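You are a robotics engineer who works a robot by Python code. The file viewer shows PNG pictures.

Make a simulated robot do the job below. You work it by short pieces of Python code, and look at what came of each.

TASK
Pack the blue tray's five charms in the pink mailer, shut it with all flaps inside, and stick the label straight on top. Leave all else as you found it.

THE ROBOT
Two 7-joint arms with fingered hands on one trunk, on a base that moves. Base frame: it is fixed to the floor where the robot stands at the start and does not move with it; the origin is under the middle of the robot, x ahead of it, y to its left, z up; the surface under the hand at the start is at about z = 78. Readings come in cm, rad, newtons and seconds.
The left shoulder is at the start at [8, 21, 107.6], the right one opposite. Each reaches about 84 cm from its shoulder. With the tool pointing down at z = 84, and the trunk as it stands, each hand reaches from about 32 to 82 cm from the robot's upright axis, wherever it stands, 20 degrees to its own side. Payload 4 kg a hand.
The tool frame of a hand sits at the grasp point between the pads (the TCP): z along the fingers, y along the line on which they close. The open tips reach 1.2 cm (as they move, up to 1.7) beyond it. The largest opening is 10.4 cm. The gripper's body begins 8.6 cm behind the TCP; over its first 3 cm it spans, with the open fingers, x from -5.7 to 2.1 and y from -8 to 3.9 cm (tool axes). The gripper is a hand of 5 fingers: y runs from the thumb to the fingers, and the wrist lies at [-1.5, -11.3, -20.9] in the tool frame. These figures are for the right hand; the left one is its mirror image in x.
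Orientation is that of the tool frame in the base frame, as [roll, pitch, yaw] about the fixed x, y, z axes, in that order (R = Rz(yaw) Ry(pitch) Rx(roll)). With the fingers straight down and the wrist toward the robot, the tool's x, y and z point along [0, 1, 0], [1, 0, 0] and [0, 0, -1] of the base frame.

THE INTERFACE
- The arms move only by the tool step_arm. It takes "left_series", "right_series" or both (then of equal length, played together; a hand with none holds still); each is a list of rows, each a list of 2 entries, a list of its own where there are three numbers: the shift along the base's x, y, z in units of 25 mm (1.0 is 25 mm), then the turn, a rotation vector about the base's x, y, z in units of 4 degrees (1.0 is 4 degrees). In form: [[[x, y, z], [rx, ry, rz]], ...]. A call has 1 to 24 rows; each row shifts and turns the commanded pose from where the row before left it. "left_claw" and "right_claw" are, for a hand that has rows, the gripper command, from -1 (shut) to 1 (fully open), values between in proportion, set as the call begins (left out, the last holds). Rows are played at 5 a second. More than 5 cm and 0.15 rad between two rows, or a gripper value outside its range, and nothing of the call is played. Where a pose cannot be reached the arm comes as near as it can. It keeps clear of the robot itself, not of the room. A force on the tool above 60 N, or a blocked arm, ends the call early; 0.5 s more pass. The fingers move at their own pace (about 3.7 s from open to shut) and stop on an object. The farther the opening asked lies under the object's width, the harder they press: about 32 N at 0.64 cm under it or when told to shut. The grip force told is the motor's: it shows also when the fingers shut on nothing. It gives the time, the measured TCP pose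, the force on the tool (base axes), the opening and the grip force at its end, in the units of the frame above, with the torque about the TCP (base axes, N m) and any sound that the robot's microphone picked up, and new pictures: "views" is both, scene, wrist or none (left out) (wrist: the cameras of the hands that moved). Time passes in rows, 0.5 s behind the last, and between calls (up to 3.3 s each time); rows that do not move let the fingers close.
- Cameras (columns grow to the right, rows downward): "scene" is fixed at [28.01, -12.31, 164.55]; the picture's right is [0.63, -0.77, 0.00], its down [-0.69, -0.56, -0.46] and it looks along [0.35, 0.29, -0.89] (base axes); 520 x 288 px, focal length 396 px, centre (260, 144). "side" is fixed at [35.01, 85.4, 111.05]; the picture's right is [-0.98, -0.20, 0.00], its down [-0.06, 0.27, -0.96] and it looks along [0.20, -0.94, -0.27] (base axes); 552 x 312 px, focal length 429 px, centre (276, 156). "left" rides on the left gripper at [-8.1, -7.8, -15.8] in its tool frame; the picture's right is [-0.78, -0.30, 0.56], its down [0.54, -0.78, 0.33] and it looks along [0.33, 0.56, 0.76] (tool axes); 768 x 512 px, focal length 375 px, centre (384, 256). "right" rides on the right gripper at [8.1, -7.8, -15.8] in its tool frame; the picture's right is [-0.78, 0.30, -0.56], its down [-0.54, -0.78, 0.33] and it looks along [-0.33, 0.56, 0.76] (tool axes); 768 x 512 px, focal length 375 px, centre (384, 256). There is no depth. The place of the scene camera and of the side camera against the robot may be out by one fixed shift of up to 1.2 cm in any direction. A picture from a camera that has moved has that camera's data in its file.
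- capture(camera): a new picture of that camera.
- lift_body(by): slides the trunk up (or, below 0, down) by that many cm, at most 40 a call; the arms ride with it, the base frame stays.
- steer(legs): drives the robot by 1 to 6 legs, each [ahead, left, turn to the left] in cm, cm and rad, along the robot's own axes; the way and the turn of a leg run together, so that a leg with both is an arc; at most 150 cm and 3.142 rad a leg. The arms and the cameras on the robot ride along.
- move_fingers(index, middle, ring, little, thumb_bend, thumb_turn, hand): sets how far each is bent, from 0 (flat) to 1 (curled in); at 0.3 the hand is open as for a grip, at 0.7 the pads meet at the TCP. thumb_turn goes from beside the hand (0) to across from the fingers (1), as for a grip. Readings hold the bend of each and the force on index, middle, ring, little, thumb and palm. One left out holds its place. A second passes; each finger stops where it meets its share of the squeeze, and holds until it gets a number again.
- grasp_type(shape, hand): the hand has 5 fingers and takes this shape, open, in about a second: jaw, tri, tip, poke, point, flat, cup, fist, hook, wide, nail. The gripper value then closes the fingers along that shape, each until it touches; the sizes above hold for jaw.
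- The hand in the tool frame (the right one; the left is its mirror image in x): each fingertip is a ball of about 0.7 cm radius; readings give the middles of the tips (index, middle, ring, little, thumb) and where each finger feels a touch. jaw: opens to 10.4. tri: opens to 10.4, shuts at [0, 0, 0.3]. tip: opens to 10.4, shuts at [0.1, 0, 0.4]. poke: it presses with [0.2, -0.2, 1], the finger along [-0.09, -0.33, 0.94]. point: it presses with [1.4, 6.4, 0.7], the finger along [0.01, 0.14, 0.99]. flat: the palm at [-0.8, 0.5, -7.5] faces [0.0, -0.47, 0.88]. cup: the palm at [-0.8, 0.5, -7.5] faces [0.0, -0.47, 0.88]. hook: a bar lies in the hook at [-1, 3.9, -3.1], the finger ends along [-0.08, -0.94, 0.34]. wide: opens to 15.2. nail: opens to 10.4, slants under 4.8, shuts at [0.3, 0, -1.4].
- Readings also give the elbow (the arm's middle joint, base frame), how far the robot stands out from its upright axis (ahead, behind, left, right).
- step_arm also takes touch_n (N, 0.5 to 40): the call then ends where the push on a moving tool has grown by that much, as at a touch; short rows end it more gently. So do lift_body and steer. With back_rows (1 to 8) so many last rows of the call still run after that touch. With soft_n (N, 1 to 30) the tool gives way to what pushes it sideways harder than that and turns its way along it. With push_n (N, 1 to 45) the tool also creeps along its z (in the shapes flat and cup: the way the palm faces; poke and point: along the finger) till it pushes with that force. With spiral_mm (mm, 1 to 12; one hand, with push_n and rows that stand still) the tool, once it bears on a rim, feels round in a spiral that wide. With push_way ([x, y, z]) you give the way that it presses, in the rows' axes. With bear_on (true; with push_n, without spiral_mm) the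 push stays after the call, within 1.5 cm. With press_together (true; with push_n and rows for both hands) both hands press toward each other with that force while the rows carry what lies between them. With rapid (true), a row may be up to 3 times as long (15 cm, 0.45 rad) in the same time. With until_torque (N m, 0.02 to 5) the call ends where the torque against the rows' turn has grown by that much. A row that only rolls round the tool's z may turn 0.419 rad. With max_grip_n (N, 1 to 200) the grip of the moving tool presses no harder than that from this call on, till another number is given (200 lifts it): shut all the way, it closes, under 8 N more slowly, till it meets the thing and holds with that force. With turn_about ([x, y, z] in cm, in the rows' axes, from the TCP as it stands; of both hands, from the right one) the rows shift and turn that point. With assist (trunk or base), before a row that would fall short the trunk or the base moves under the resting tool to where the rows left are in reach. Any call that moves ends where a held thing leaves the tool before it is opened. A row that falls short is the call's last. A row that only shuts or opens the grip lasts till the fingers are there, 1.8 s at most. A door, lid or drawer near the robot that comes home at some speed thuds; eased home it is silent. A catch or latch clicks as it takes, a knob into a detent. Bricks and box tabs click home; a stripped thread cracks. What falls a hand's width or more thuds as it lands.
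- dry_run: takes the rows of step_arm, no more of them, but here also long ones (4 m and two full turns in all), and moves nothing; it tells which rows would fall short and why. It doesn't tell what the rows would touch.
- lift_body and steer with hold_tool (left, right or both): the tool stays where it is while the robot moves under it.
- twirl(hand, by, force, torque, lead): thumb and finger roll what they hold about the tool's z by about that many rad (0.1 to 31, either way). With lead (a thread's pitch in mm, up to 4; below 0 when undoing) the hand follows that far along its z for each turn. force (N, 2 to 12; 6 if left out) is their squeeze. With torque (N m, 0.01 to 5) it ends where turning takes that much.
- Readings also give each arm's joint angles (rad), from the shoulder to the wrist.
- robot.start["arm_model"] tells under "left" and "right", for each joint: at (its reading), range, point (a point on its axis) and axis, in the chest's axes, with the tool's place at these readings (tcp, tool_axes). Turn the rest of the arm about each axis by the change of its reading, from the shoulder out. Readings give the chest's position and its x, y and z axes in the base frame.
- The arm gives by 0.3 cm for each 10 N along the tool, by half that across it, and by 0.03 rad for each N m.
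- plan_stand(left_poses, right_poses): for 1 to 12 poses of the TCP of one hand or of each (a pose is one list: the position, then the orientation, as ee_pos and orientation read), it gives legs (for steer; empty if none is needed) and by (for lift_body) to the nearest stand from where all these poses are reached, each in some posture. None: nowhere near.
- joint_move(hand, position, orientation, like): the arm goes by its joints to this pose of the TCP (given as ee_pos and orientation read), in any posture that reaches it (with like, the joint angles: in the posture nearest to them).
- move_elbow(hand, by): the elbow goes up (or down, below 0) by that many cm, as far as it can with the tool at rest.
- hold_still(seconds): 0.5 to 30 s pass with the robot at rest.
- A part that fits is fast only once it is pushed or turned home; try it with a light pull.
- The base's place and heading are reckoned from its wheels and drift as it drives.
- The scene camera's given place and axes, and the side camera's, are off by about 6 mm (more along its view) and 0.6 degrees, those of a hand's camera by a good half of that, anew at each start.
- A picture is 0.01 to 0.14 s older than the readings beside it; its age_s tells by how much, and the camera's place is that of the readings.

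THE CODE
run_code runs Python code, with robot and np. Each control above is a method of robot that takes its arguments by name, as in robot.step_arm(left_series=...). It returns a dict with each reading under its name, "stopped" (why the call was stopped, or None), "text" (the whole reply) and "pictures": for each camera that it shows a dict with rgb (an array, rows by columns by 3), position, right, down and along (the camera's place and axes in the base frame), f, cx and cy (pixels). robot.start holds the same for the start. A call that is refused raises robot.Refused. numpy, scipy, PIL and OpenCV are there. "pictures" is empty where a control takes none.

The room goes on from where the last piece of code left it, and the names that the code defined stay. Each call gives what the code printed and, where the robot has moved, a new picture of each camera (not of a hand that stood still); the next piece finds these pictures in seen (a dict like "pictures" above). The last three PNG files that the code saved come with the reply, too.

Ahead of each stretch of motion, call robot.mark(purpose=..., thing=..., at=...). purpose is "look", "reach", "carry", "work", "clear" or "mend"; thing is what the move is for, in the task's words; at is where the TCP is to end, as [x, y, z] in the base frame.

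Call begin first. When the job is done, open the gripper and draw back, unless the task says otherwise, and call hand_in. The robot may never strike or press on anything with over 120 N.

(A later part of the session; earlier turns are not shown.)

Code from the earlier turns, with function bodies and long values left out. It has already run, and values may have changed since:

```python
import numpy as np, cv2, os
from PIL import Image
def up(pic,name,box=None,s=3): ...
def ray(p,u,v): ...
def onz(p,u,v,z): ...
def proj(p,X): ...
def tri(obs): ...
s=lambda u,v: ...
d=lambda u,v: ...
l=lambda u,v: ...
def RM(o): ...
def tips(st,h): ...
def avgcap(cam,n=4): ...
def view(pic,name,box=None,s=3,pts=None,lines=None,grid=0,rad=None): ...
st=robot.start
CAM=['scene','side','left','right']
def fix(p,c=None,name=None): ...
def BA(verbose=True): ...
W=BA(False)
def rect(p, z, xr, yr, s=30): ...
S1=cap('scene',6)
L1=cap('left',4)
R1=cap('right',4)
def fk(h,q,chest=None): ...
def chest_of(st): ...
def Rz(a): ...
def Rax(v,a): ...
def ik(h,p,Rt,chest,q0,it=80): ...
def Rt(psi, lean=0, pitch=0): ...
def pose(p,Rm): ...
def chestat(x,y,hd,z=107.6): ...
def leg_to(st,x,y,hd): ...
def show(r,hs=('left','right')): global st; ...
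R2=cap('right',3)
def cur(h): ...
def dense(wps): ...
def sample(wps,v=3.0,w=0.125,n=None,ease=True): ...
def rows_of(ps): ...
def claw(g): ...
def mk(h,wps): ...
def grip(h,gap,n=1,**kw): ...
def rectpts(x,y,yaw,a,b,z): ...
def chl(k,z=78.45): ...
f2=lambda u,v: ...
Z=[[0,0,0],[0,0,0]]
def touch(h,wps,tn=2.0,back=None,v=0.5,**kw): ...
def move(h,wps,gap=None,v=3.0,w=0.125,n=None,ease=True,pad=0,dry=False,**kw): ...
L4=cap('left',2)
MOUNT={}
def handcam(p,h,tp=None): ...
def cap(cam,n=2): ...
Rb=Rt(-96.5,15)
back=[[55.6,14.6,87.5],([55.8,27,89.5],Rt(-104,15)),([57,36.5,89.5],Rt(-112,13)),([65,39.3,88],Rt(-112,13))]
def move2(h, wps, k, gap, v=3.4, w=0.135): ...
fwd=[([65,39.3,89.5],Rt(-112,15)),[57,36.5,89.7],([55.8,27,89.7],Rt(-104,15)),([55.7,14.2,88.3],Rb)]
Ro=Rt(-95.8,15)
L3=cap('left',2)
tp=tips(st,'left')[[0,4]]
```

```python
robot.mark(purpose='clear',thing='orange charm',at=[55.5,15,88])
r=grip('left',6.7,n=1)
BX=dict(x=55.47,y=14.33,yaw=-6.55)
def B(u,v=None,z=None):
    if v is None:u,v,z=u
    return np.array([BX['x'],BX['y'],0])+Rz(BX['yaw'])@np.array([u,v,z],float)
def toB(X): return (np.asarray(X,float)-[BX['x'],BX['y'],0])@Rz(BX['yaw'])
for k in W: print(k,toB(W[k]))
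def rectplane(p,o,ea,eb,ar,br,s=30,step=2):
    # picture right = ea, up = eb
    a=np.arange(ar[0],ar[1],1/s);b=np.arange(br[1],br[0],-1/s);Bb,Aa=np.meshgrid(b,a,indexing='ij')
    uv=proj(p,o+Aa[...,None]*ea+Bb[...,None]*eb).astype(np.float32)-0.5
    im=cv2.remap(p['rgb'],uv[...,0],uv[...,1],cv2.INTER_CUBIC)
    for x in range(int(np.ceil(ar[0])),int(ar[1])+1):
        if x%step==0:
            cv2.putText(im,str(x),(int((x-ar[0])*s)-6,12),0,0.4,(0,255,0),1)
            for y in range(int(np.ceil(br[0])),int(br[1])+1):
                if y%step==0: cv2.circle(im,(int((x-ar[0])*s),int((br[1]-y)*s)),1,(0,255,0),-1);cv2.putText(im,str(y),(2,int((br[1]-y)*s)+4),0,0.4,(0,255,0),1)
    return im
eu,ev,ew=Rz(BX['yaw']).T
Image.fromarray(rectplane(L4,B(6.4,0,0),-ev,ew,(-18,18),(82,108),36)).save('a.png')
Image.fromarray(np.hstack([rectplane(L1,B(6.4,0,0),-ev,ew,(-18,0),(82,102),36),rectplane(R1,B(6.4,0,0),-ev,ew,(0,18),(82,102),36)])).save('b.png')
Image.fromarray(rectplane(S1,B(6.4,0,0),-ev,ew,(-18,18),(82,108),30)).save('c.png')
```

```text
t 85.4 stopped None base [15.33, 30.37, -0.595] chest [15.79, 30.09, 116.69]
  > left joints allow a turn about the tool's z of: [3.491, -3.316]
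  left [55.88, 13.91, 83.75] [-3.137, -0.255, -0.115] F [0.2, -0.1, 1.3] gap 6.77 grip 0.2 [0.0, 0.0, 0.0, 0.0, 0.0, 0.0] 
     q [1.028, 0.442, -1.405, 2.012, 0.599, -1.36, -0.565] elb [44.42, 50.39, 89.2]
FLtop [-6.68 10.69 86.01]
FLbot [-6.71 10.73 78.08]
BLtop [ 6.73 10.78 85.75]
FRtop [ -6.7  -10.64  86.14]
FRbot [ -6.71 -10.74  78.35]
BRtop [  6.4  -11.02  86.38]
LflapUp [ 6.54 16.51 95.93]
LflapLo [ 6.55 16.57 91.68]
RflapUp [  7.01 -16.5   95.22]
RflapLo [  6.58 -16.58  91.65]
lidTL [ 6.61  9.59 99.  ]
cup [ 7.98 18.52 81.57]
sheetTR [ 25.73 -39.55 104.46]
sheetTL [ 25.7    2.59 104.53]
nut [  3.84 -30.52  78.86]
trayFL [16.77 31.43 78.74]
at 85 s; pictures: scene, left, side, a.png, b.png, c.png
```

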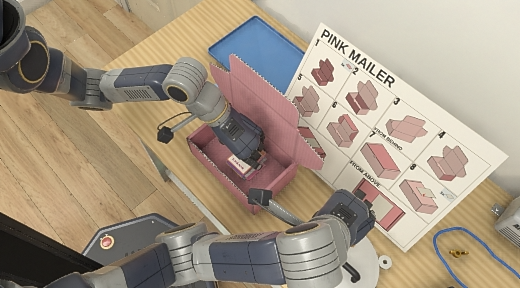

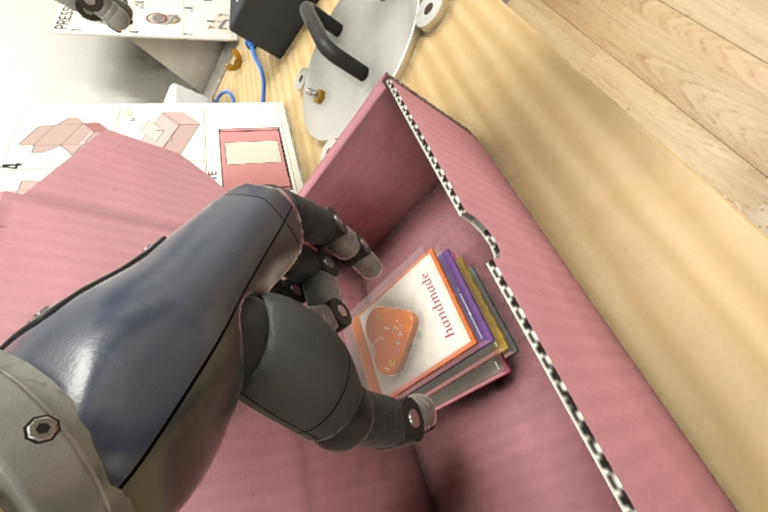

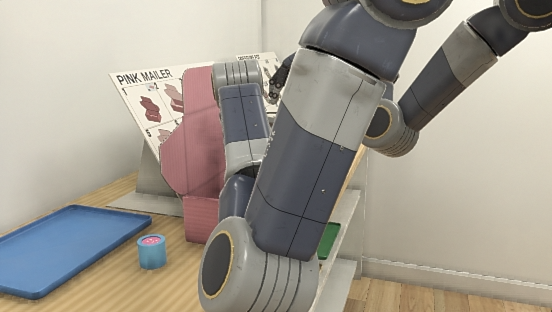

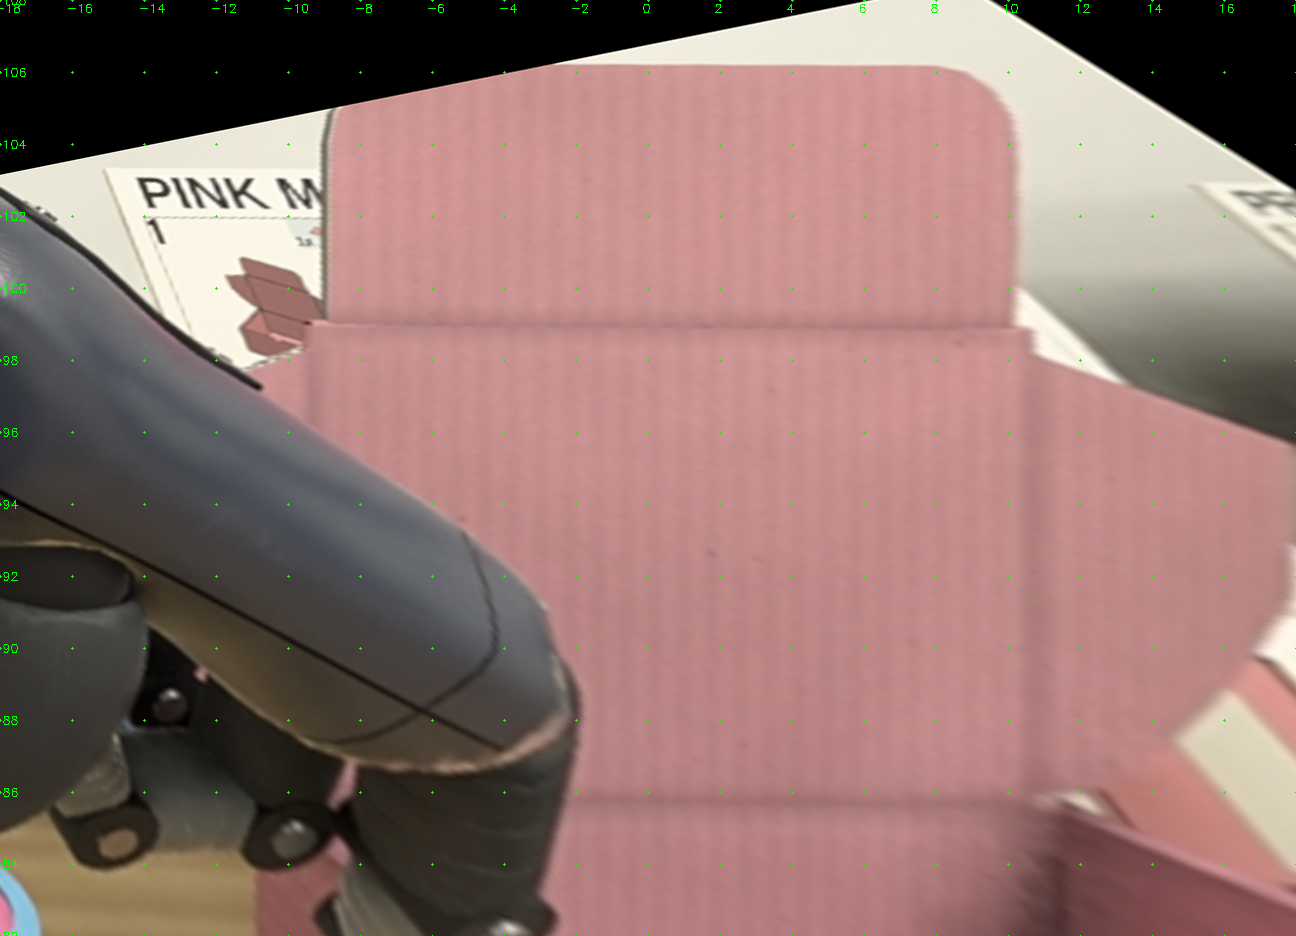

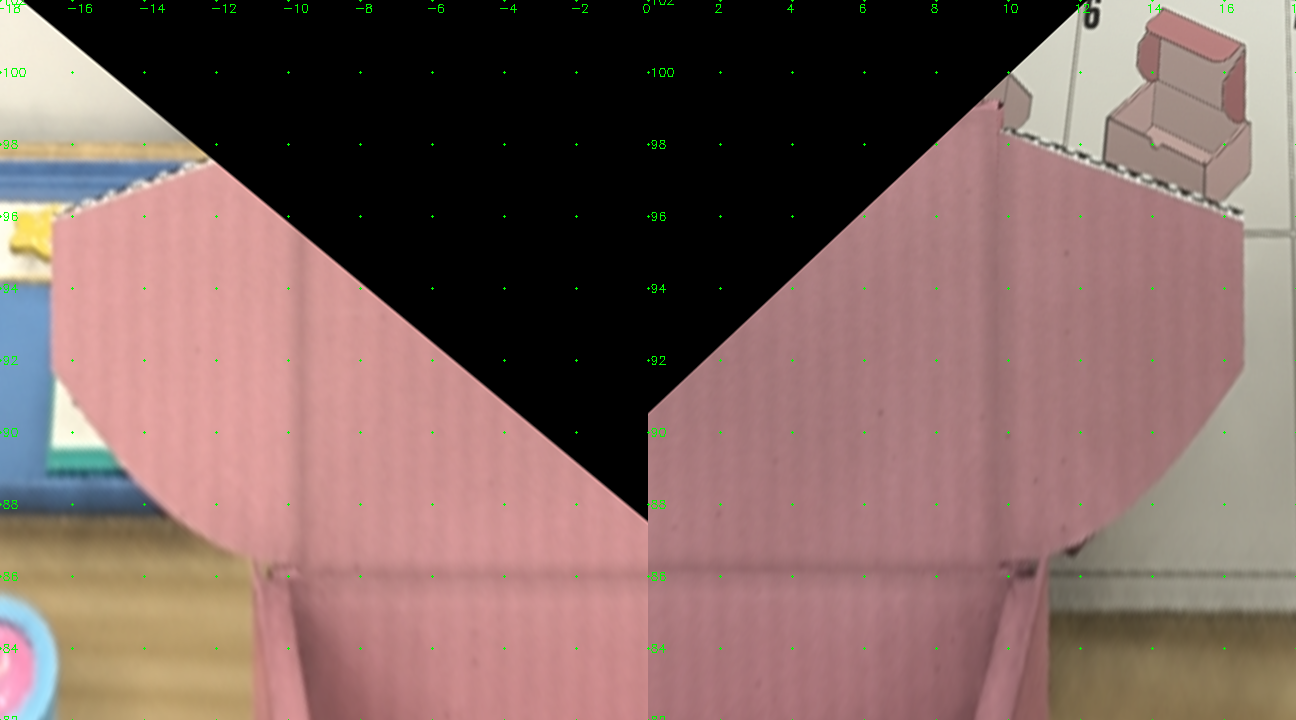

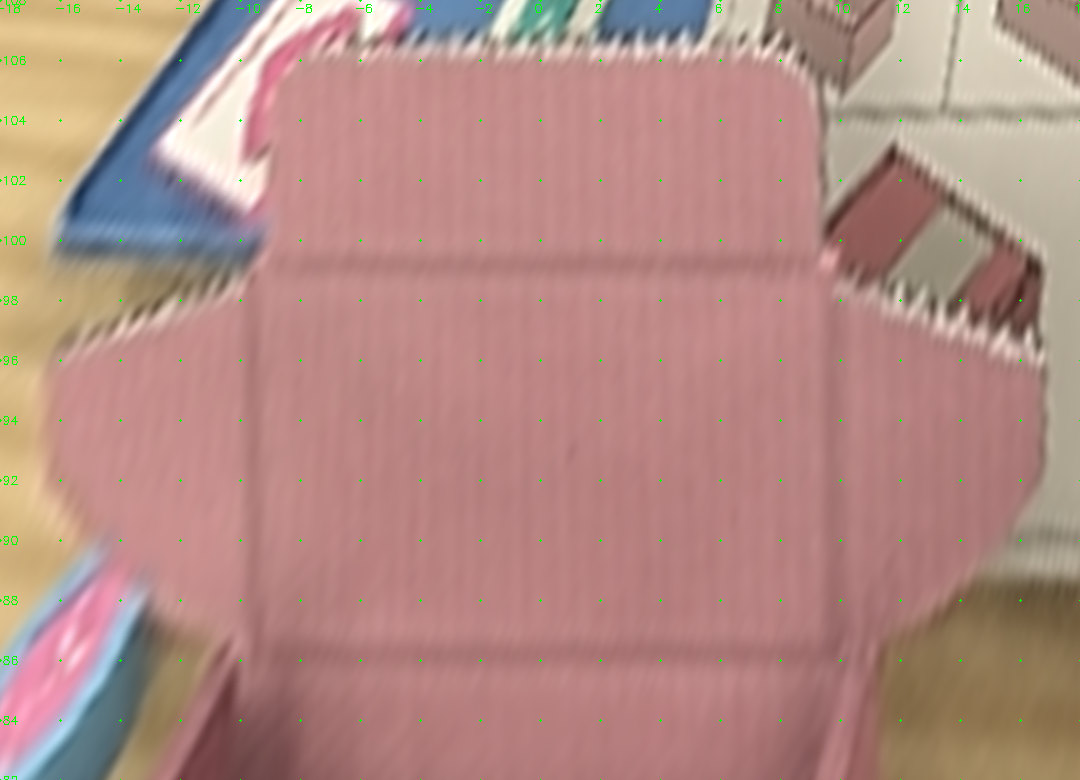

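```python
r=move('left',[[55.6,14.3,88],[54.8,16,93]],v=2.6)
sb=B(-47,-1,0);print(sb)
robot.mark(purpose='reach',thing='side flaps of the pink mailer',at=[float(a) for a in B(4,15.5,93.5)])
show(robot.steer(legs=[leg_to(st,sb[0],sb[1],-7.5)],hold_tool='right'))
```

```text
t 87.0 stopped None base [15.33, 30.37, -0.595] chest [15.81, 30.09, 116.69]
  > left joints allow a turn about the tool's z of: [3.491, -1.396]
  left [54.79, 16.28, 92.98] [-3.139, -0.255, -0.114] F [-0.4, -0.4, 0.5] gap 6.78 grip 0.1 [0.0, 0.1, 0.0, 0.1, 0.1, 0.0] 
     q [0.86, 0.668, -1.14, 2.197, 0.81, -1.62, -0.353] elb [51.04, 49.65, 92.58]
[ 8.66 18.7   0.  ]
t 91.3 stopped None base [8.42, 18.53, -0.127] chest [8.94, 18.19, 116.69]
  left [50.01, 23.69, 92.81] [-3.138, -0.255, 0.353] F [0.6, 1.2, 0.6] gap 6.78 grip 0.0 [0.1, 0.0, 0.0, 0.0, 0.0, 0.1] 
     q [0.859, 0.668, -1.14, 2.196, 0.81, -1.62, -0.353] elb [31.33, 51.32, 92.88]
  right [49.76, -10.58, 96.83] [-3.141, -0.009, 1.532] F [0.0, 0.1, -0.3] gap 10.36 grip 0.1 [0.0, 0.1, 0.0, 0.0, 0.1, 0.1] 
     q [-0.539, 0.775, 0.874, 2.131, -0.33, -2.018, -0.684] elb [31.96, 5.95, 94.25]
at 91 s; pictures: scene, left, side
```

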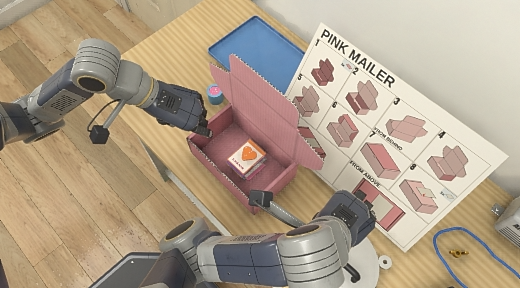

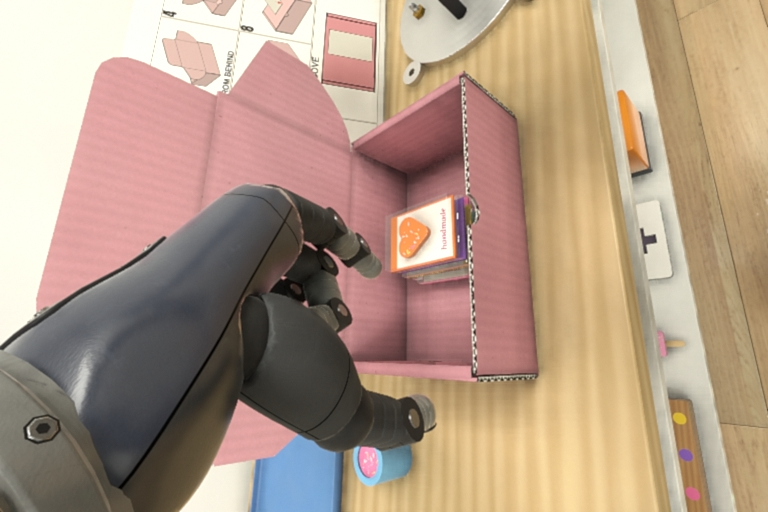

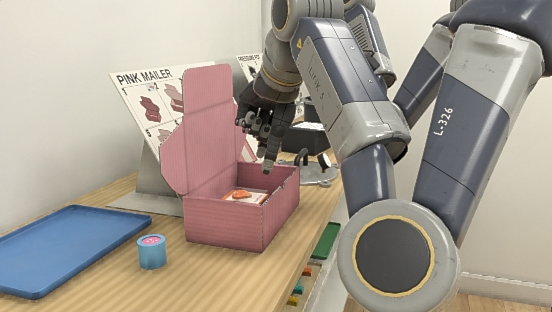

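```python
HU,HZ,LL,LW,TK=6.45,86.1,13.0,9.65,7.0
def lidframe(tau):
    # tau: lid tilt forward from upright (90 = shut). returns along, inner normal (box frame)
    t=np.radians(tau);return np.array([-np.sin(t),0,np.cos(t)]),np.array([-np.cos(t),0,-np.sin(t)])
def lidpt(tau,a,v,n=0): e,nn=lidframe(tau);return np.array([HU,v,HZ])+e*a+nn*n
def flappt(tau,al,sg,r_,a,off=0):
    e,nn=lidframe(tau);A=np.radians(al);vv=np.array([0,sg,0.])
    er=vv*np.cos(A)+nn*np.sin(A);en=vv*np.sin(A)-nn*np.cos(A)
    return lidpt(tau,a,sg*LW)+er*r_+en*off
def tuckpt(tau,be,a,v,off=0):
    e,nn=lidframe(tau+be);return lidpt(tau,LL,v)+e*a-nn*off
def boxlines(tau=0,aL=0,aR=0,be=0):
    o=[]
    for z in(78,86): o.append([(-6.7,10.75,z),(-6.7,-10.75,z),(6.7,-10.75,z),(6.7,10.75,z),(-6.7,10.75,z)])
    for u in(-6.7,6.7):
        for v in(-10.75,10.75):o.append([(u,v,78),(u,v,86)])
    o.append([lidpt(tau,0,LW),lidpt(tau,LL,LW),lidpt(tau,LL,-LW),lidpt(tau,0,-LW)])
    for al,sg in((aL,1),(aR,-1)): o.append([flappt(tau,al,sg,r_,a) for r_,a in[(0,.3),(1.7,.6),(3.5,1.6),(5.2,3.3),(6.9,5.6),(6.9,9.8),(0,12.3)]])
    o.append([tuckpt(tau,be,a,v) for a,v in[(0,9.3),(5,9.3),(6.4,8.7),(7,7.3),(7,-7.3),(6.4,-8.7),(5,-9.3),(0,-9.3)]])
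    return [[B(p) for p in ln] for ln in o]
def quad(state=None,name='a.png',pts=None,n=2):
    global C
    C={k:cap(k,n) for k in CAM};ln=boxlines(*state) if state else None;ims=[]
    for k,bx,s_ in(('left',None,1.15),('right',None,1.15),('scene',(130,40,380,230),3.532),('side',(120,50,400,270),3.154)):
        view(C[k],'/tmp/t.png',bx,s_,pts,ln);ims.append(np.array(Image.open('/tmp/t.png'))[:670,:880])
    Image.fromarray(np.vstack([np.hstack(ims[:2]),np.hstack(ims[2:])])).save(name)
quad((0,0,0,0))
def Rside(h,tilt=20,yaw=0,roll=0):
    sg=1 if h=='left' else -1
    y=np.array([1.,0,0]);z=np.array([0,-sg*np.cos(np.radians(tilt)),-np.sin(np.radians(tilt))])
    Rm=np.stack([np.cross(y,z),y,z],1)
    return Rz(BX['yaw'])@Rz(sg*yaw)@Rax([0,1,0],-roll)@Rm
def attip(pB,Rm,tipt): return (B(pB)-Rm@np.array(tipt),Rm)
def both(wl,wr,gl=None,gr=None,v=3.0,w=0.13,n=None,ease=True,dry=False,pad=0,**kw):
    if n is None: n=max(len(sample(mk('left',wl),v,w,None,ease)),len(sample(mk('right',wr),v,w,None,ease)))-1
    rl=rows_of(sample(mk('left',wl),v,w,n,ease))+[Z]*pad;rr=rows_of(sample(mk('right',wr),v,w,n,ease))+[Z]*pad
    for i in range(0,len(rl),24):
        a=dict(left_series=rl[i:i+24],right_series=rr[i:i+24]);tx=robot.dry_run(**a)['text']
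        if dry: print(n,tx);return
        if 'every row is in reach' not in tx: raise RuntimeError('NOT MOVED: '+tx)
        if i==0 and gl is not None:a['left_claw']=claw(gl)
        if i==0 and gr is not None:a['right_claw']=claw(gr)
        r=robot.step_arm(**a,**kw);show(r)
        if r['stopped'] or 'out of reach' in r['text']:
            if 'touch_n' in kw:break
            raise RuntimeError('stopped')
    return r
def sim(h,wps,every=3,v=3,w=0.13):
    q=np.array(st[h+'_joint angles']);ps=sample(mk(h,wps),v,w)
    for i,(p,Rm) in enumerate(ps):
        q,e,m,js=ik(h,p,Rm,chest_of(st),q,it=12)
        if i%every==0 or i==len(ps)-1: print(h,i,'tcp',toB(p),'cam',toB(p+Rm@MOUNT[h][0]),'wr',toB(js[5]),'el',toB(js[3]),round(e,1),round(m,2),q)
IT=[0,3.95,0.4]
RL,RR=Rside('left'),Rside('right')
wl=[(B(-2,19,93.5),Rside('left',55,-40)),attip((7.5,19.5,93.3),RL,IT),attip((8.3,15.5,93),RL,IT)]
wr=[attip((7.5,-20.5,93.6),RR,IT),attip((8.3,-15.5,93),RR,IT)]
sim('left',wl);sim('right',wr);both(wl,wr,dry=True)
```

```text
left 0 tcp [-6.49  8.68 92.81] cam [-20.46  10.09 105.99] wr [-14.99  17.01 113.48] el [-28.09  35.62  93.83] 0.0 0.38 [ 0.91  0.72 -1.21  2.19  0.85 -1.56 -0.32]
left 3 tcp [-5.53 12.25 93.06] cam [-16.41  14.29 108.82] wr [-10.11  22.4  114.15] el [-28.11  40.82  98.61] 0.0 0.53 [ 1.05  0.94 -1.23  2.01  1.24 -1.47 -0.26]
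left 6 tcp [-3.89 16.92 93.38] cam [-10.31  21.09 111.04] wr [ -4.34  30.86 112.73] el [-29.27  43.49 101.6 ] 0.0 0.55 [ 1.14  1.06 -1.25  1.71  1.62 -1.45 -0.29]
left 9 tcp [-1.56 19.08 93.5 ] cam [ -5.81  26.29 110.84] wr [ -2.2   37.14 109.07] el [-30.41  43.3  100.66] 0.0 0.58 [ 1.18  1.03 -1.23  1.49  1.79 -1.43 -0.22]
left 12 tcp [ 0.67 19.46 93.49] cam [ -4.47  29.39 109.16] wr [ -4.25  40.01 104.56] el [-33.17  40.66  96.33] 0.0 0.62 [ 1.25  0.85 -1.16  1.46  1.79 -1.34 -0.08]
left 15 tcp [ 2.86 19.78 93.46] cam [ -4.25  31.53 106.97] wr [ -7.34  40.3  100.09] el [-35.75  35.4   91.53] 0.0 0.57 [ 1.3   0.61 -1.04  1.5   1.68 -1.25  0.1 ]
left 18 tcp [ 4.35 15.88 93.14] cam [ -3.26  27.86 106.15] wr [-6.99 36.06 98.89] el [-35.23  31.61  89.53] 0.0 0.68 [ 1.19  0.47 -0.94  1.55  1.54 -1.19  0.19]
right 0 tcp [ -2.83 -25.4   96.83] cam [-11.38 -18.07 112.65] wr [-14.   -27.94 117.75] el [-22.35  -9.17  95.79] 0.0 0.03 [-0.61  0.84  0.97  2.12 -0.41 -1.98 -0.76]
right 3 tcp [ -1.87 -25.23  96.39] cam [-10.19 -21.87 113.6 ] wr [-12.93 -32.65 116.18] el [-17.36  -4.17 107.6 ] 0.0 0.12 [-0.65  1.27  1.4   2.04 -0.65 -1.88 -1.1 ]
right 6 tcp [ -0.39 -24.7   95.69] cam [ -8.47 -27.54 113.12] wr [-11.42 -38.48 111.74] el [-12.38  -9.47 119.6 ] 0.0 0.19 [-0.41  1.65  1.82  1.87 -0.86 -1.81 -1.31]
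right 9 tcp [  1.32 -23.57  94.87] cam [ -6.65 -32.28 110.28] wr [ -9.85 -41.97 105.15] el [-10.14 -16.39 120.96] 0.0 0.14 [-0.17  1.68  2.11  1.69 -0.88 -1.87 -1.25]
right 12 tcp [  4.05 -18.73  93.41] cam [ -3.92 -30.76 106.4 ] wr [ -7.29 -38.91  99.15] el [-10.04 -15.56 117.91] 0.0 0.12 [-0.2   1.57  2.24  1.56 -0.69 -1.88 -1.1 ]
right 14 tcp [  4.35 -15.88  93.14] cam [ -3.63 -27.9  106.13] wr [ -6.99 -36.05  98.88] el [-11.17 -11.89 116.3 ] 0.0 0.12 [-0.33  1.52  2.2   1.59 -0.55 -1.88 -1.04]
18 every row is in reach
left fingertips at the last pose, as now bent (base frame): [[65.5, 28.7, 93.1], [61.7, 34.2, 94.0], [61.6, 35.6, 92.7], [61.6, 36.6, 91.9], [57.4, 29.7, 93.1]]
right fingertips at the last pose, as now bent (base frame): [[63.7, -2.0, 93.7], [63.7, -2.5, 92.1], [63.6, -3.4, 90.6], [63.1, -5.7, 89.8], [52.0, -0.9, 93.2]]
at 91 s; pictures: scene, side, t.png, a.png
```

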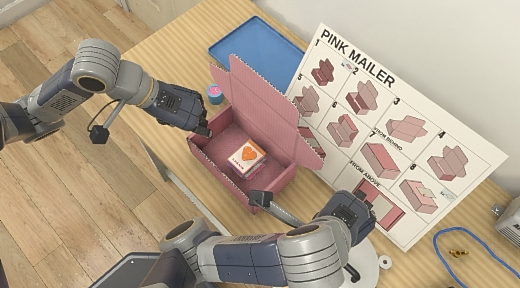

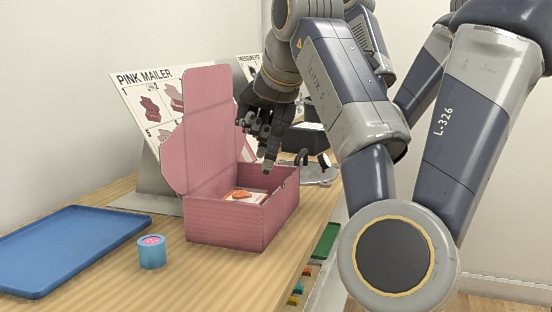

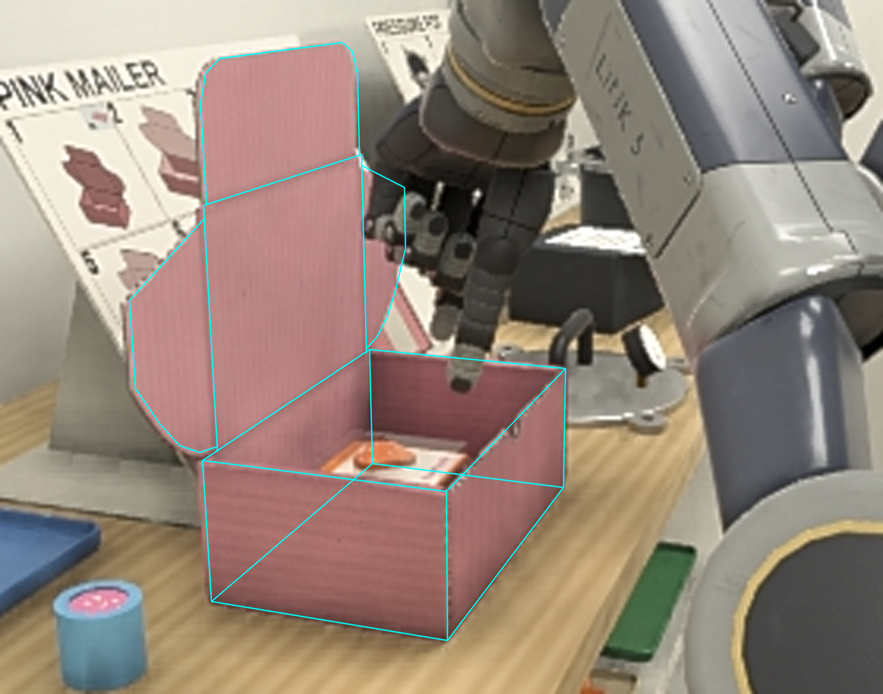

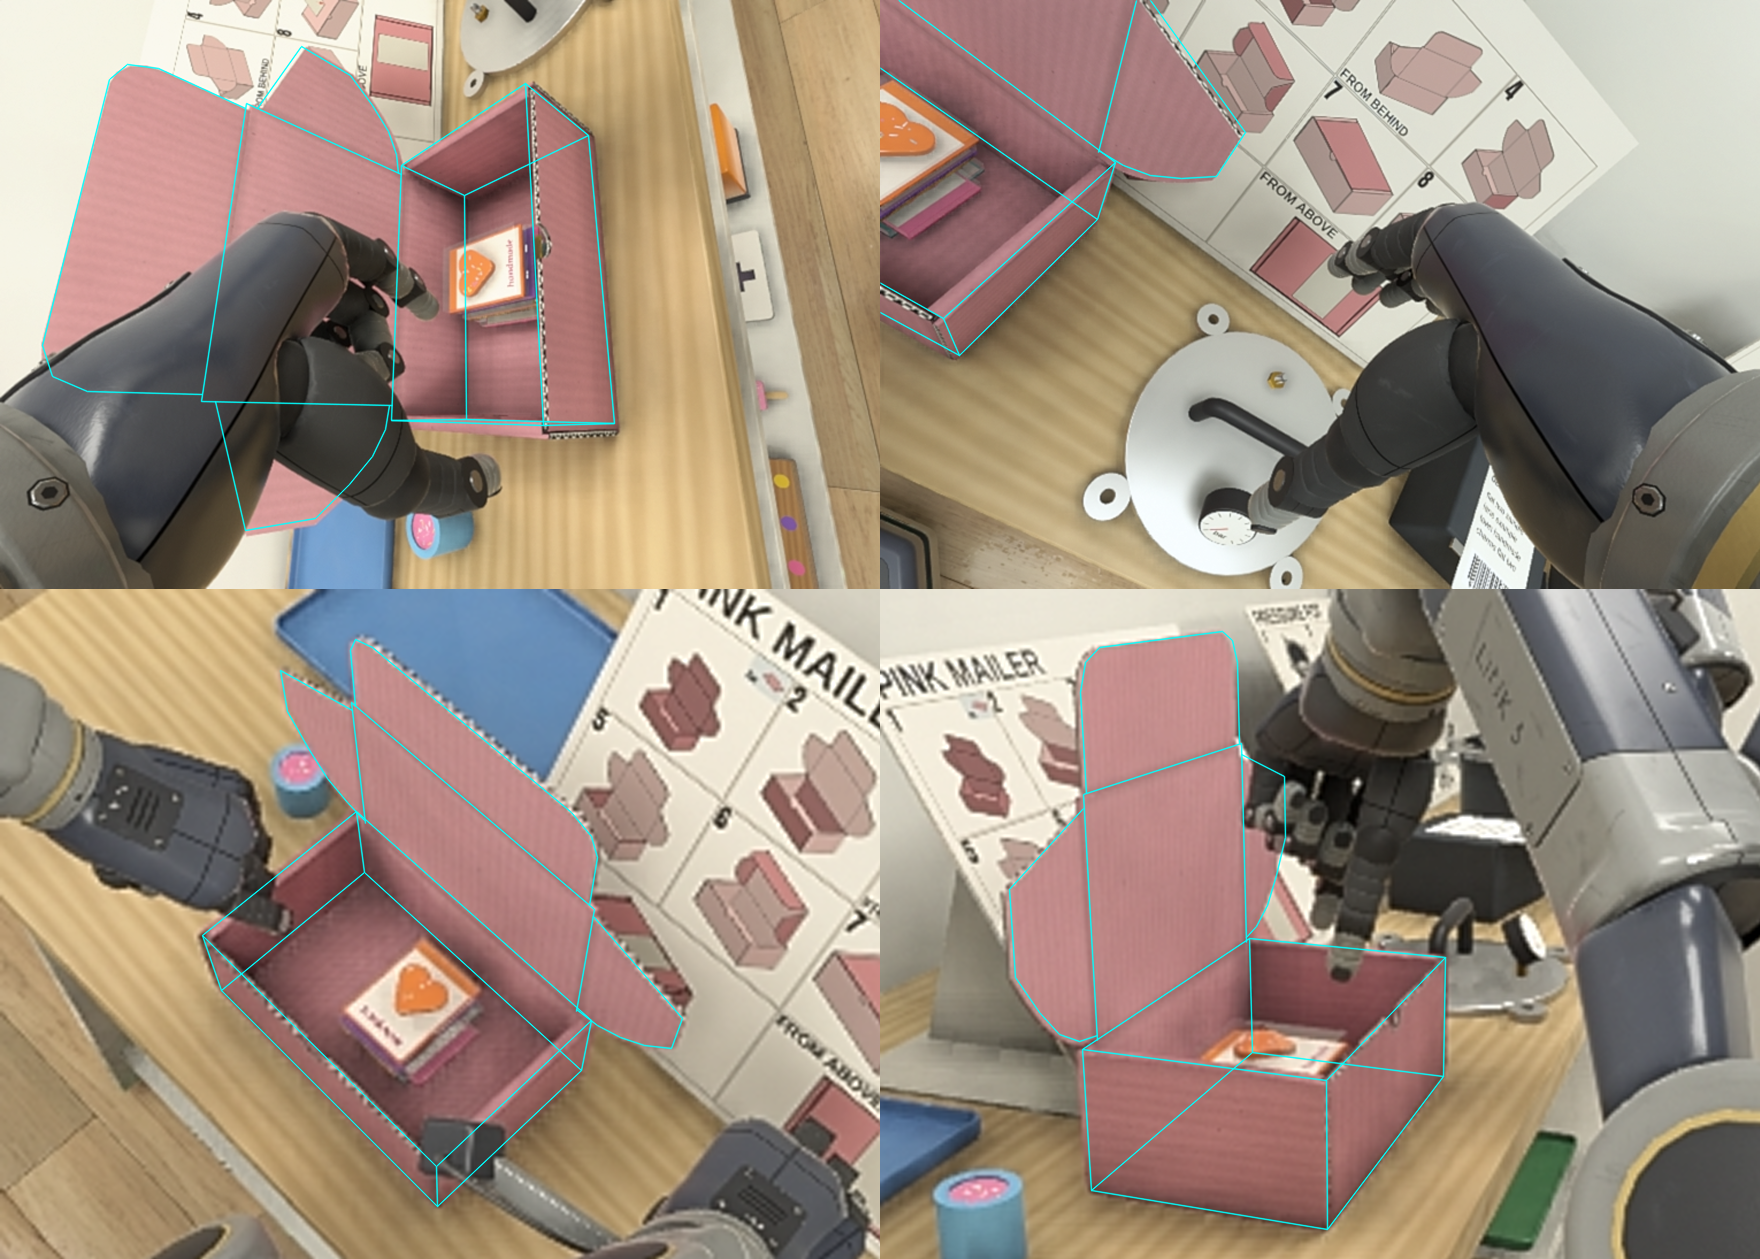

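```python
pre=attip((7.8,-21.5,93.8),RR,IT)
for q0 in([1.19,0.47,-0.94,1.55,1.54,-1.19,0.19],[0.5,0.2,0,1.55,1.1,-1.3,0],[0.1,0.2,0.5,1.55,0.8,-1.3,0]):
    q1,e,m,js=ik('right',*pre,chest_of(st),q0,it=20);print(q1,e,m,toB(js[3]))
    qs=np.array(st['right_joint angles'])
    for a in np.linspace(0,1,6):
        p,Rm,js,_=fk('right',qs+(q1-qs)*a,chest_of(st));print('   ',toB(p),'idx',toB(p+Rm@[0,5.9,0.3]),'cam',toB(p+Rm@MOUNT['right'][0]),'el',toB(js[3]))
print(toB(onz(R2,570/2,425/2,79)),toB(onz(S1,1216/3,757/3,78.5)))
```

```text
[ 1.13  0.5  -0.84  1.52  1.56 -1.27  0.18] 3.523045032173168e-14 0.7341090597348103 [-35.09 -35.45  89.73]
    [ -3.07 -25.47  96.97] idx [  2.82 -25.02  96.68] cam [-11.63 -18.2  112.81] el [-22.61 -11.3   94.35]
    [  3.85 -26.15 100.89] idx [  9.59 -25.17 101.88] cam [ -8.59 -19.78 114.37] el [-21.23 -18.19  93.  ]
    [  7.14 -24.67 101.24] idx [ 12.66 -23.18 102.74] cam [ -6.74 -21.25 114.37] el [-22.32 -24.76  91.87]
    [  7.31 -22.65  98.65] idx [ 12.82 -21.07 100.1 ] cam [ -5.64 -23.6  113.08] el [-25.47 -30.16  90.97]
    [  5.56 -21.34  95.65] idx [ 11.28 -20.22  96.6 ] cam [ -4.77 -27.7  110.81] el [-30.   -33.81  90.27]
    [  3.85 -21.88  93.94] idx [  9.75 -21.59  93.83] cam [ -4.13 -33.9  106.93] el [-35.09 -35.45  89.73]
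[ 0.61  0.39 -0.1   1.52  1.3  -1.52  0.14] 2.97119027518779e-14 0.49199355383057575 [-31.66 -28.39  88.12]
    [ -3.07 -25.47  96.97] idx [  2.82 -25.02  96.68] cam [-11.63 -18.2  112.81] el [-22.61 -11.3   94.35]
    [  1.87 -25.52  97.67] idx [  7.71 -24.74  98.07] cam [ -8.8  -19.88 112.88] el [-22.29 -16.24  92.68]
    [  4.56 -24.43  96.82] idx [ 10.34 -23.41  97.55] cam [ -6.82 -21.84 112.34] el [-23.32 -20.73  91.22]
    [  5.27 -22.91  95.2 ] idx [ 11.04 -21.9   95.94] cam [ -5.48 -24.58 111.28] el [-25.48 -24.4   89.97]
    [  4.7  -21.75  93.99] idx [ 10.54 -21.02  94.47] cam [ -4.58 -28.54 109.64] el [-28.39 -27.    88.94]
    [  3.85 -21.88  93.94] idx [  9.75 -21.59  93.83] cam [ -4.13 -33.9  106.93] el [-31.66 -28.39  88.12]
[ 0.29  0.4   0.33  1.52  1.17 -1.63  0.1 ] 3.8406353734369414e-14 0.375292908932338 [-29.52 -25.05  88.29]
    [ -3.07 -25.47  96.97] idx [  2.82 -25.02  96.68] cam [-11.63 -18.2  112.81] el [-22.61 -11.3   94.35]
    [  0.97 -24.79  96.47] idx [  6.83 -24.05  96.63] cam [ -8.94 -19.75 112.38] el [-22.64 -14.98  92.8 ]
    [  3.37 -23.51  95.3 ] idx [  9.19 -22.61  95.7 ] cam [ -6.92 -21.79 111.68] el [-23.48 -18.36  91.42]
    [  4.32 -22.16  94.12] idx [ 10.15 -21.3   94.56] cam [ -5.47 -24.67 110.69] el [-25.02 -21.25  90.2 ]
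    [  4.29 -21.37  93.56] idx [ 10.15 -20.74  93.85] cam [ -4.51 -28.68 109.25] el [-27.09 -23.51  89.16]
    [  3.85 -21.88  93.94] idx [  9.75 -21.59  93.83] cam [ -4.13 -33.9  106.93] el [-29.52 -25.05  88.29]
[ 10.72 -18.62  79.  ] [ 10.66 -39.69  78.5 ]
at 91 s; pictures: none, as the robot has not moved
```

```python
def quad(state=None,name='a.png',pts=None,n=2):
    global C
    C={k:cap(k,n) for k in CAM};redraw(state,name,pts)
def redraw(state=None,name='a.png',pts=None):
    ln=boxlines(*state) if state else None;ims=[]
    for k,bx,s_ in(('left',None,1.0),('right',None,1.0),('scene',(130,40,380,230),3.08),('side',(120,50,400,260),2.75)):
        view(C[k],'/tmp/t.bmp',bx,s_,pts,ln);ims.append(np.array(Image.open('/tmp/t.bmp'))[:576,:768])
    Image.fromarray(np.vstack([np.hstack(ims[:2]),np.hstack(ims[2:])])).save(name)
def fl(p): return [float(a) for a in p]
robot.mark(purpose='reach',thing='side flaps of the pink mailer',at=fl(wr[-1][0]))
show(robot.grasp_type(shape='tip',hand='right'),('right',))
ps=pose(*pre)
show(robot.joint_move(hand='right',position=ps[:3],orientation=ps[3:],like=[0.8,0.42,-0.37,1.52,1.4,-1.43,0.15]),('right',))
r=both(wl,[wr[-1]],gr=6.6)
for h in('left','right'): print(st[h+'_fingertips'],toB(tips(st,h)[[0,4]]))
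quad((0,0,0,0))
```

```text
t 92.2 stopped None base [8.42, 18.54, -0.127] chest [8.88, 18.26, 116.75]
  right [49.75, -10.53, 96.84] [-3.141, -0.009, 1.532] F [0.3, 0.6, 0.0] gap 10.31 grip 0.1 [0.1, 0.1, 0.1, 0.0, 0.0, 0.1] 
     q [-0.539, 0.775, 0.873, 2.131, -0.33, -2.018, -0.684] elb [31.96, 5.95, 94.25]
t 97.2 stopped None base [8.42, 18.54, -0.127] chest [8.97, 18.33, 116.72]
  right [56.82, -7.78, 93.98] [-3.141, -1.225, 1.455] F [0.1, 0.1, -0.5] gap 10.4 grip 0.1 [0.0, 0.1, 0.0, 0.0, 0.0, 0.0] 
     q [1.395, 0.906, -1.51, 1.52, 2.089, -0.85, 0.058] elb [12.9, -27.29, 98.0]
t 101.3 stopped None base [8.42, 18.54, -0.127] chest [8.99, 18.37, 116.69]
  > left joints allow a turn about the tool's z of: [1.745, -2.793]
  > right joints allow a turn about the tool's z of: [2.967, -1.92]
  left [61.86, 29.71, 93.22] [3.14, 1.223, 1.458] F [-0.6, 0.7, 0.3] gap 6.78 grip 0.0 [0.1, 0.0, 0.0, 0.0, 0.0, 0.0] 
     q [0.955, 0.382, -0.593, 1.56, 1.408, -1.321, 0.187] elb [25.17, 46.06, 88.14]
  right [57.91, -2.05, 93.16] [-3.141, -1.225, 1.455] F [0.4, 0.7, -0.7] gap 6.79 grip 0.2 [0.0, 0.0, 0.1, 0.0, 0.0, 0.0] 
     q [1.323, 0.88, -1.583, 1.597, 1.997, -0.684, 0.148] elb [14.59, -26.91, 97.45]
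[[-0.07, 4.06, 0.42], [0.9, -0.32, -4.73], [2.48, -0.7, -5.55], [3.58, -0.79, -6.18], [0.01, -4.18, 0.27]] [[ 8.66 15.6  93.14]
 [ 0.41 15.75 93.12]]
[[0.11, 4.02, 0.34], [-0.89, -0.36, -4.68], [-2.51, -0.69, -5.51], [-3.68, -0.88, -6.27], [0.0, -4.07, 0.21]] [[  8.31 -15.64  93.15]
 [  0.22 -15.79  93.09]]
at 101 s; pictures: scene, right, left, side, a.png
```

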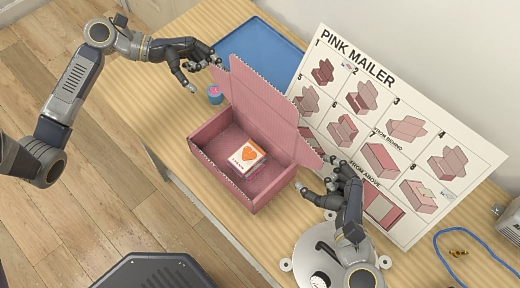

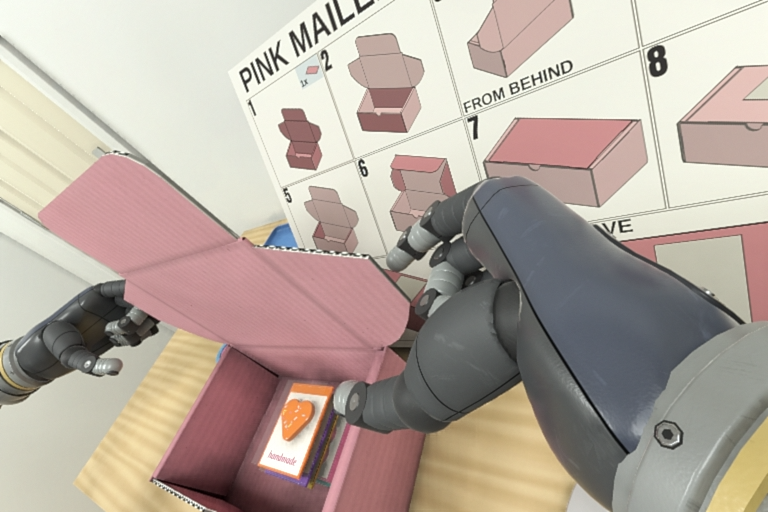

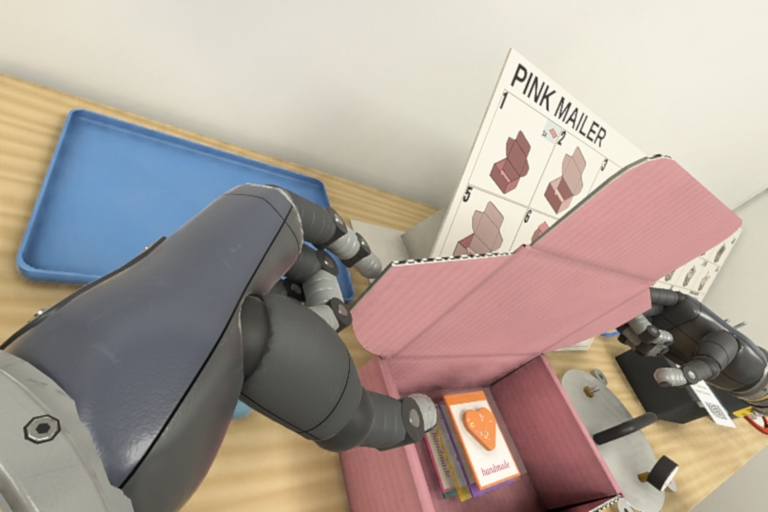

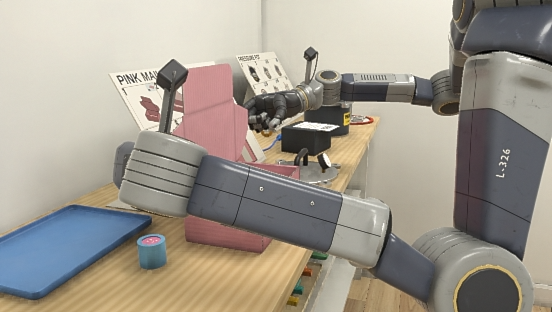

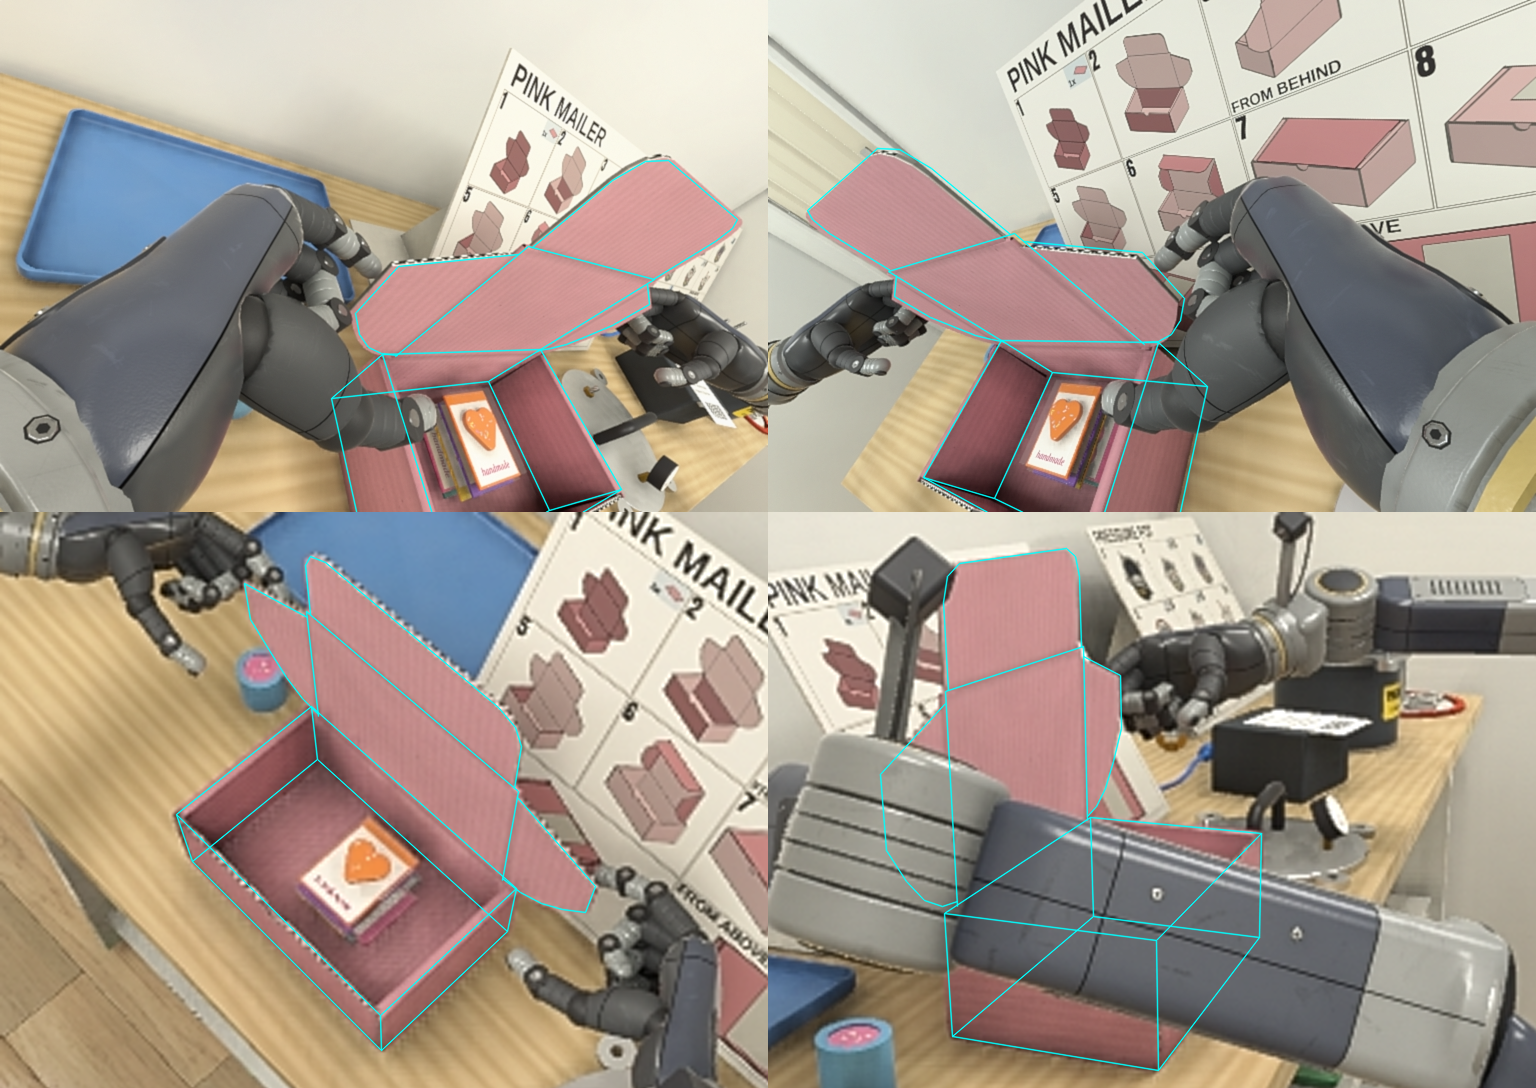

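```python
def it_(h): return np.array(st[h+'_fingertips'][0])
def arc(h,a0,a1,tau=0,r_=5.7,a=7.0,Rm=None):
    sg=1 if h=='left' else -1;Rm=Rside(h) if Rm is None else Rm
    return [attip(flappt(tau,al,sg,r_,a,1.0),Rm,it_(h)) for al in np.linspace(a0,a1,max(2,int(abs(a1-a0)/12)+1))]
robot.mark(purpose='work',thing='side flaps of the pink mailer',at=fl(arc('left',0,100)[-1][0]))
r=both(arc('left',0,40),arc('right',0,40),v=0.9)
quad((0,40,40,0))
```

```text
t 103.2 stopped None base [8.42, 18.54, -0.127] chest [8.96, 18.36, 116.69]
  > left joints allow a turn about the tool's z of: [2.269, -3.316]
  > right joints allow a turn about the tool's z of: [3.316, -2.793]
  left [56.63, 29.28, 93.18] [-3.138, 1.223, 1.457] F [0.1, -0.3, 0.4] gap 6.83 grip 0.1 [0.2, 0.0, 0.0, 0.0, 0.1, 0.0] 
     q [1.045, 0.211, -0.576, 1.742, 1.346, -1.44, 0.188] elb [21.1, 42.53, 86.81]
  right [53.31, -0.35, 92.99] [3.139, -1.223, 1.455] F [-0.7, 0.5, 0.5] gap 6.87 grip 0.1 [0.2, 0.0, 0.0, 0.0, 0.0, 0.0] 
     q [1.513, 0.843, -1.724, 1.772, 1.913, -0.66, 0.194] elb [10.25, -26.06, 97.06]
at 103 s; pictures: scene, right, left, side, a.png
```

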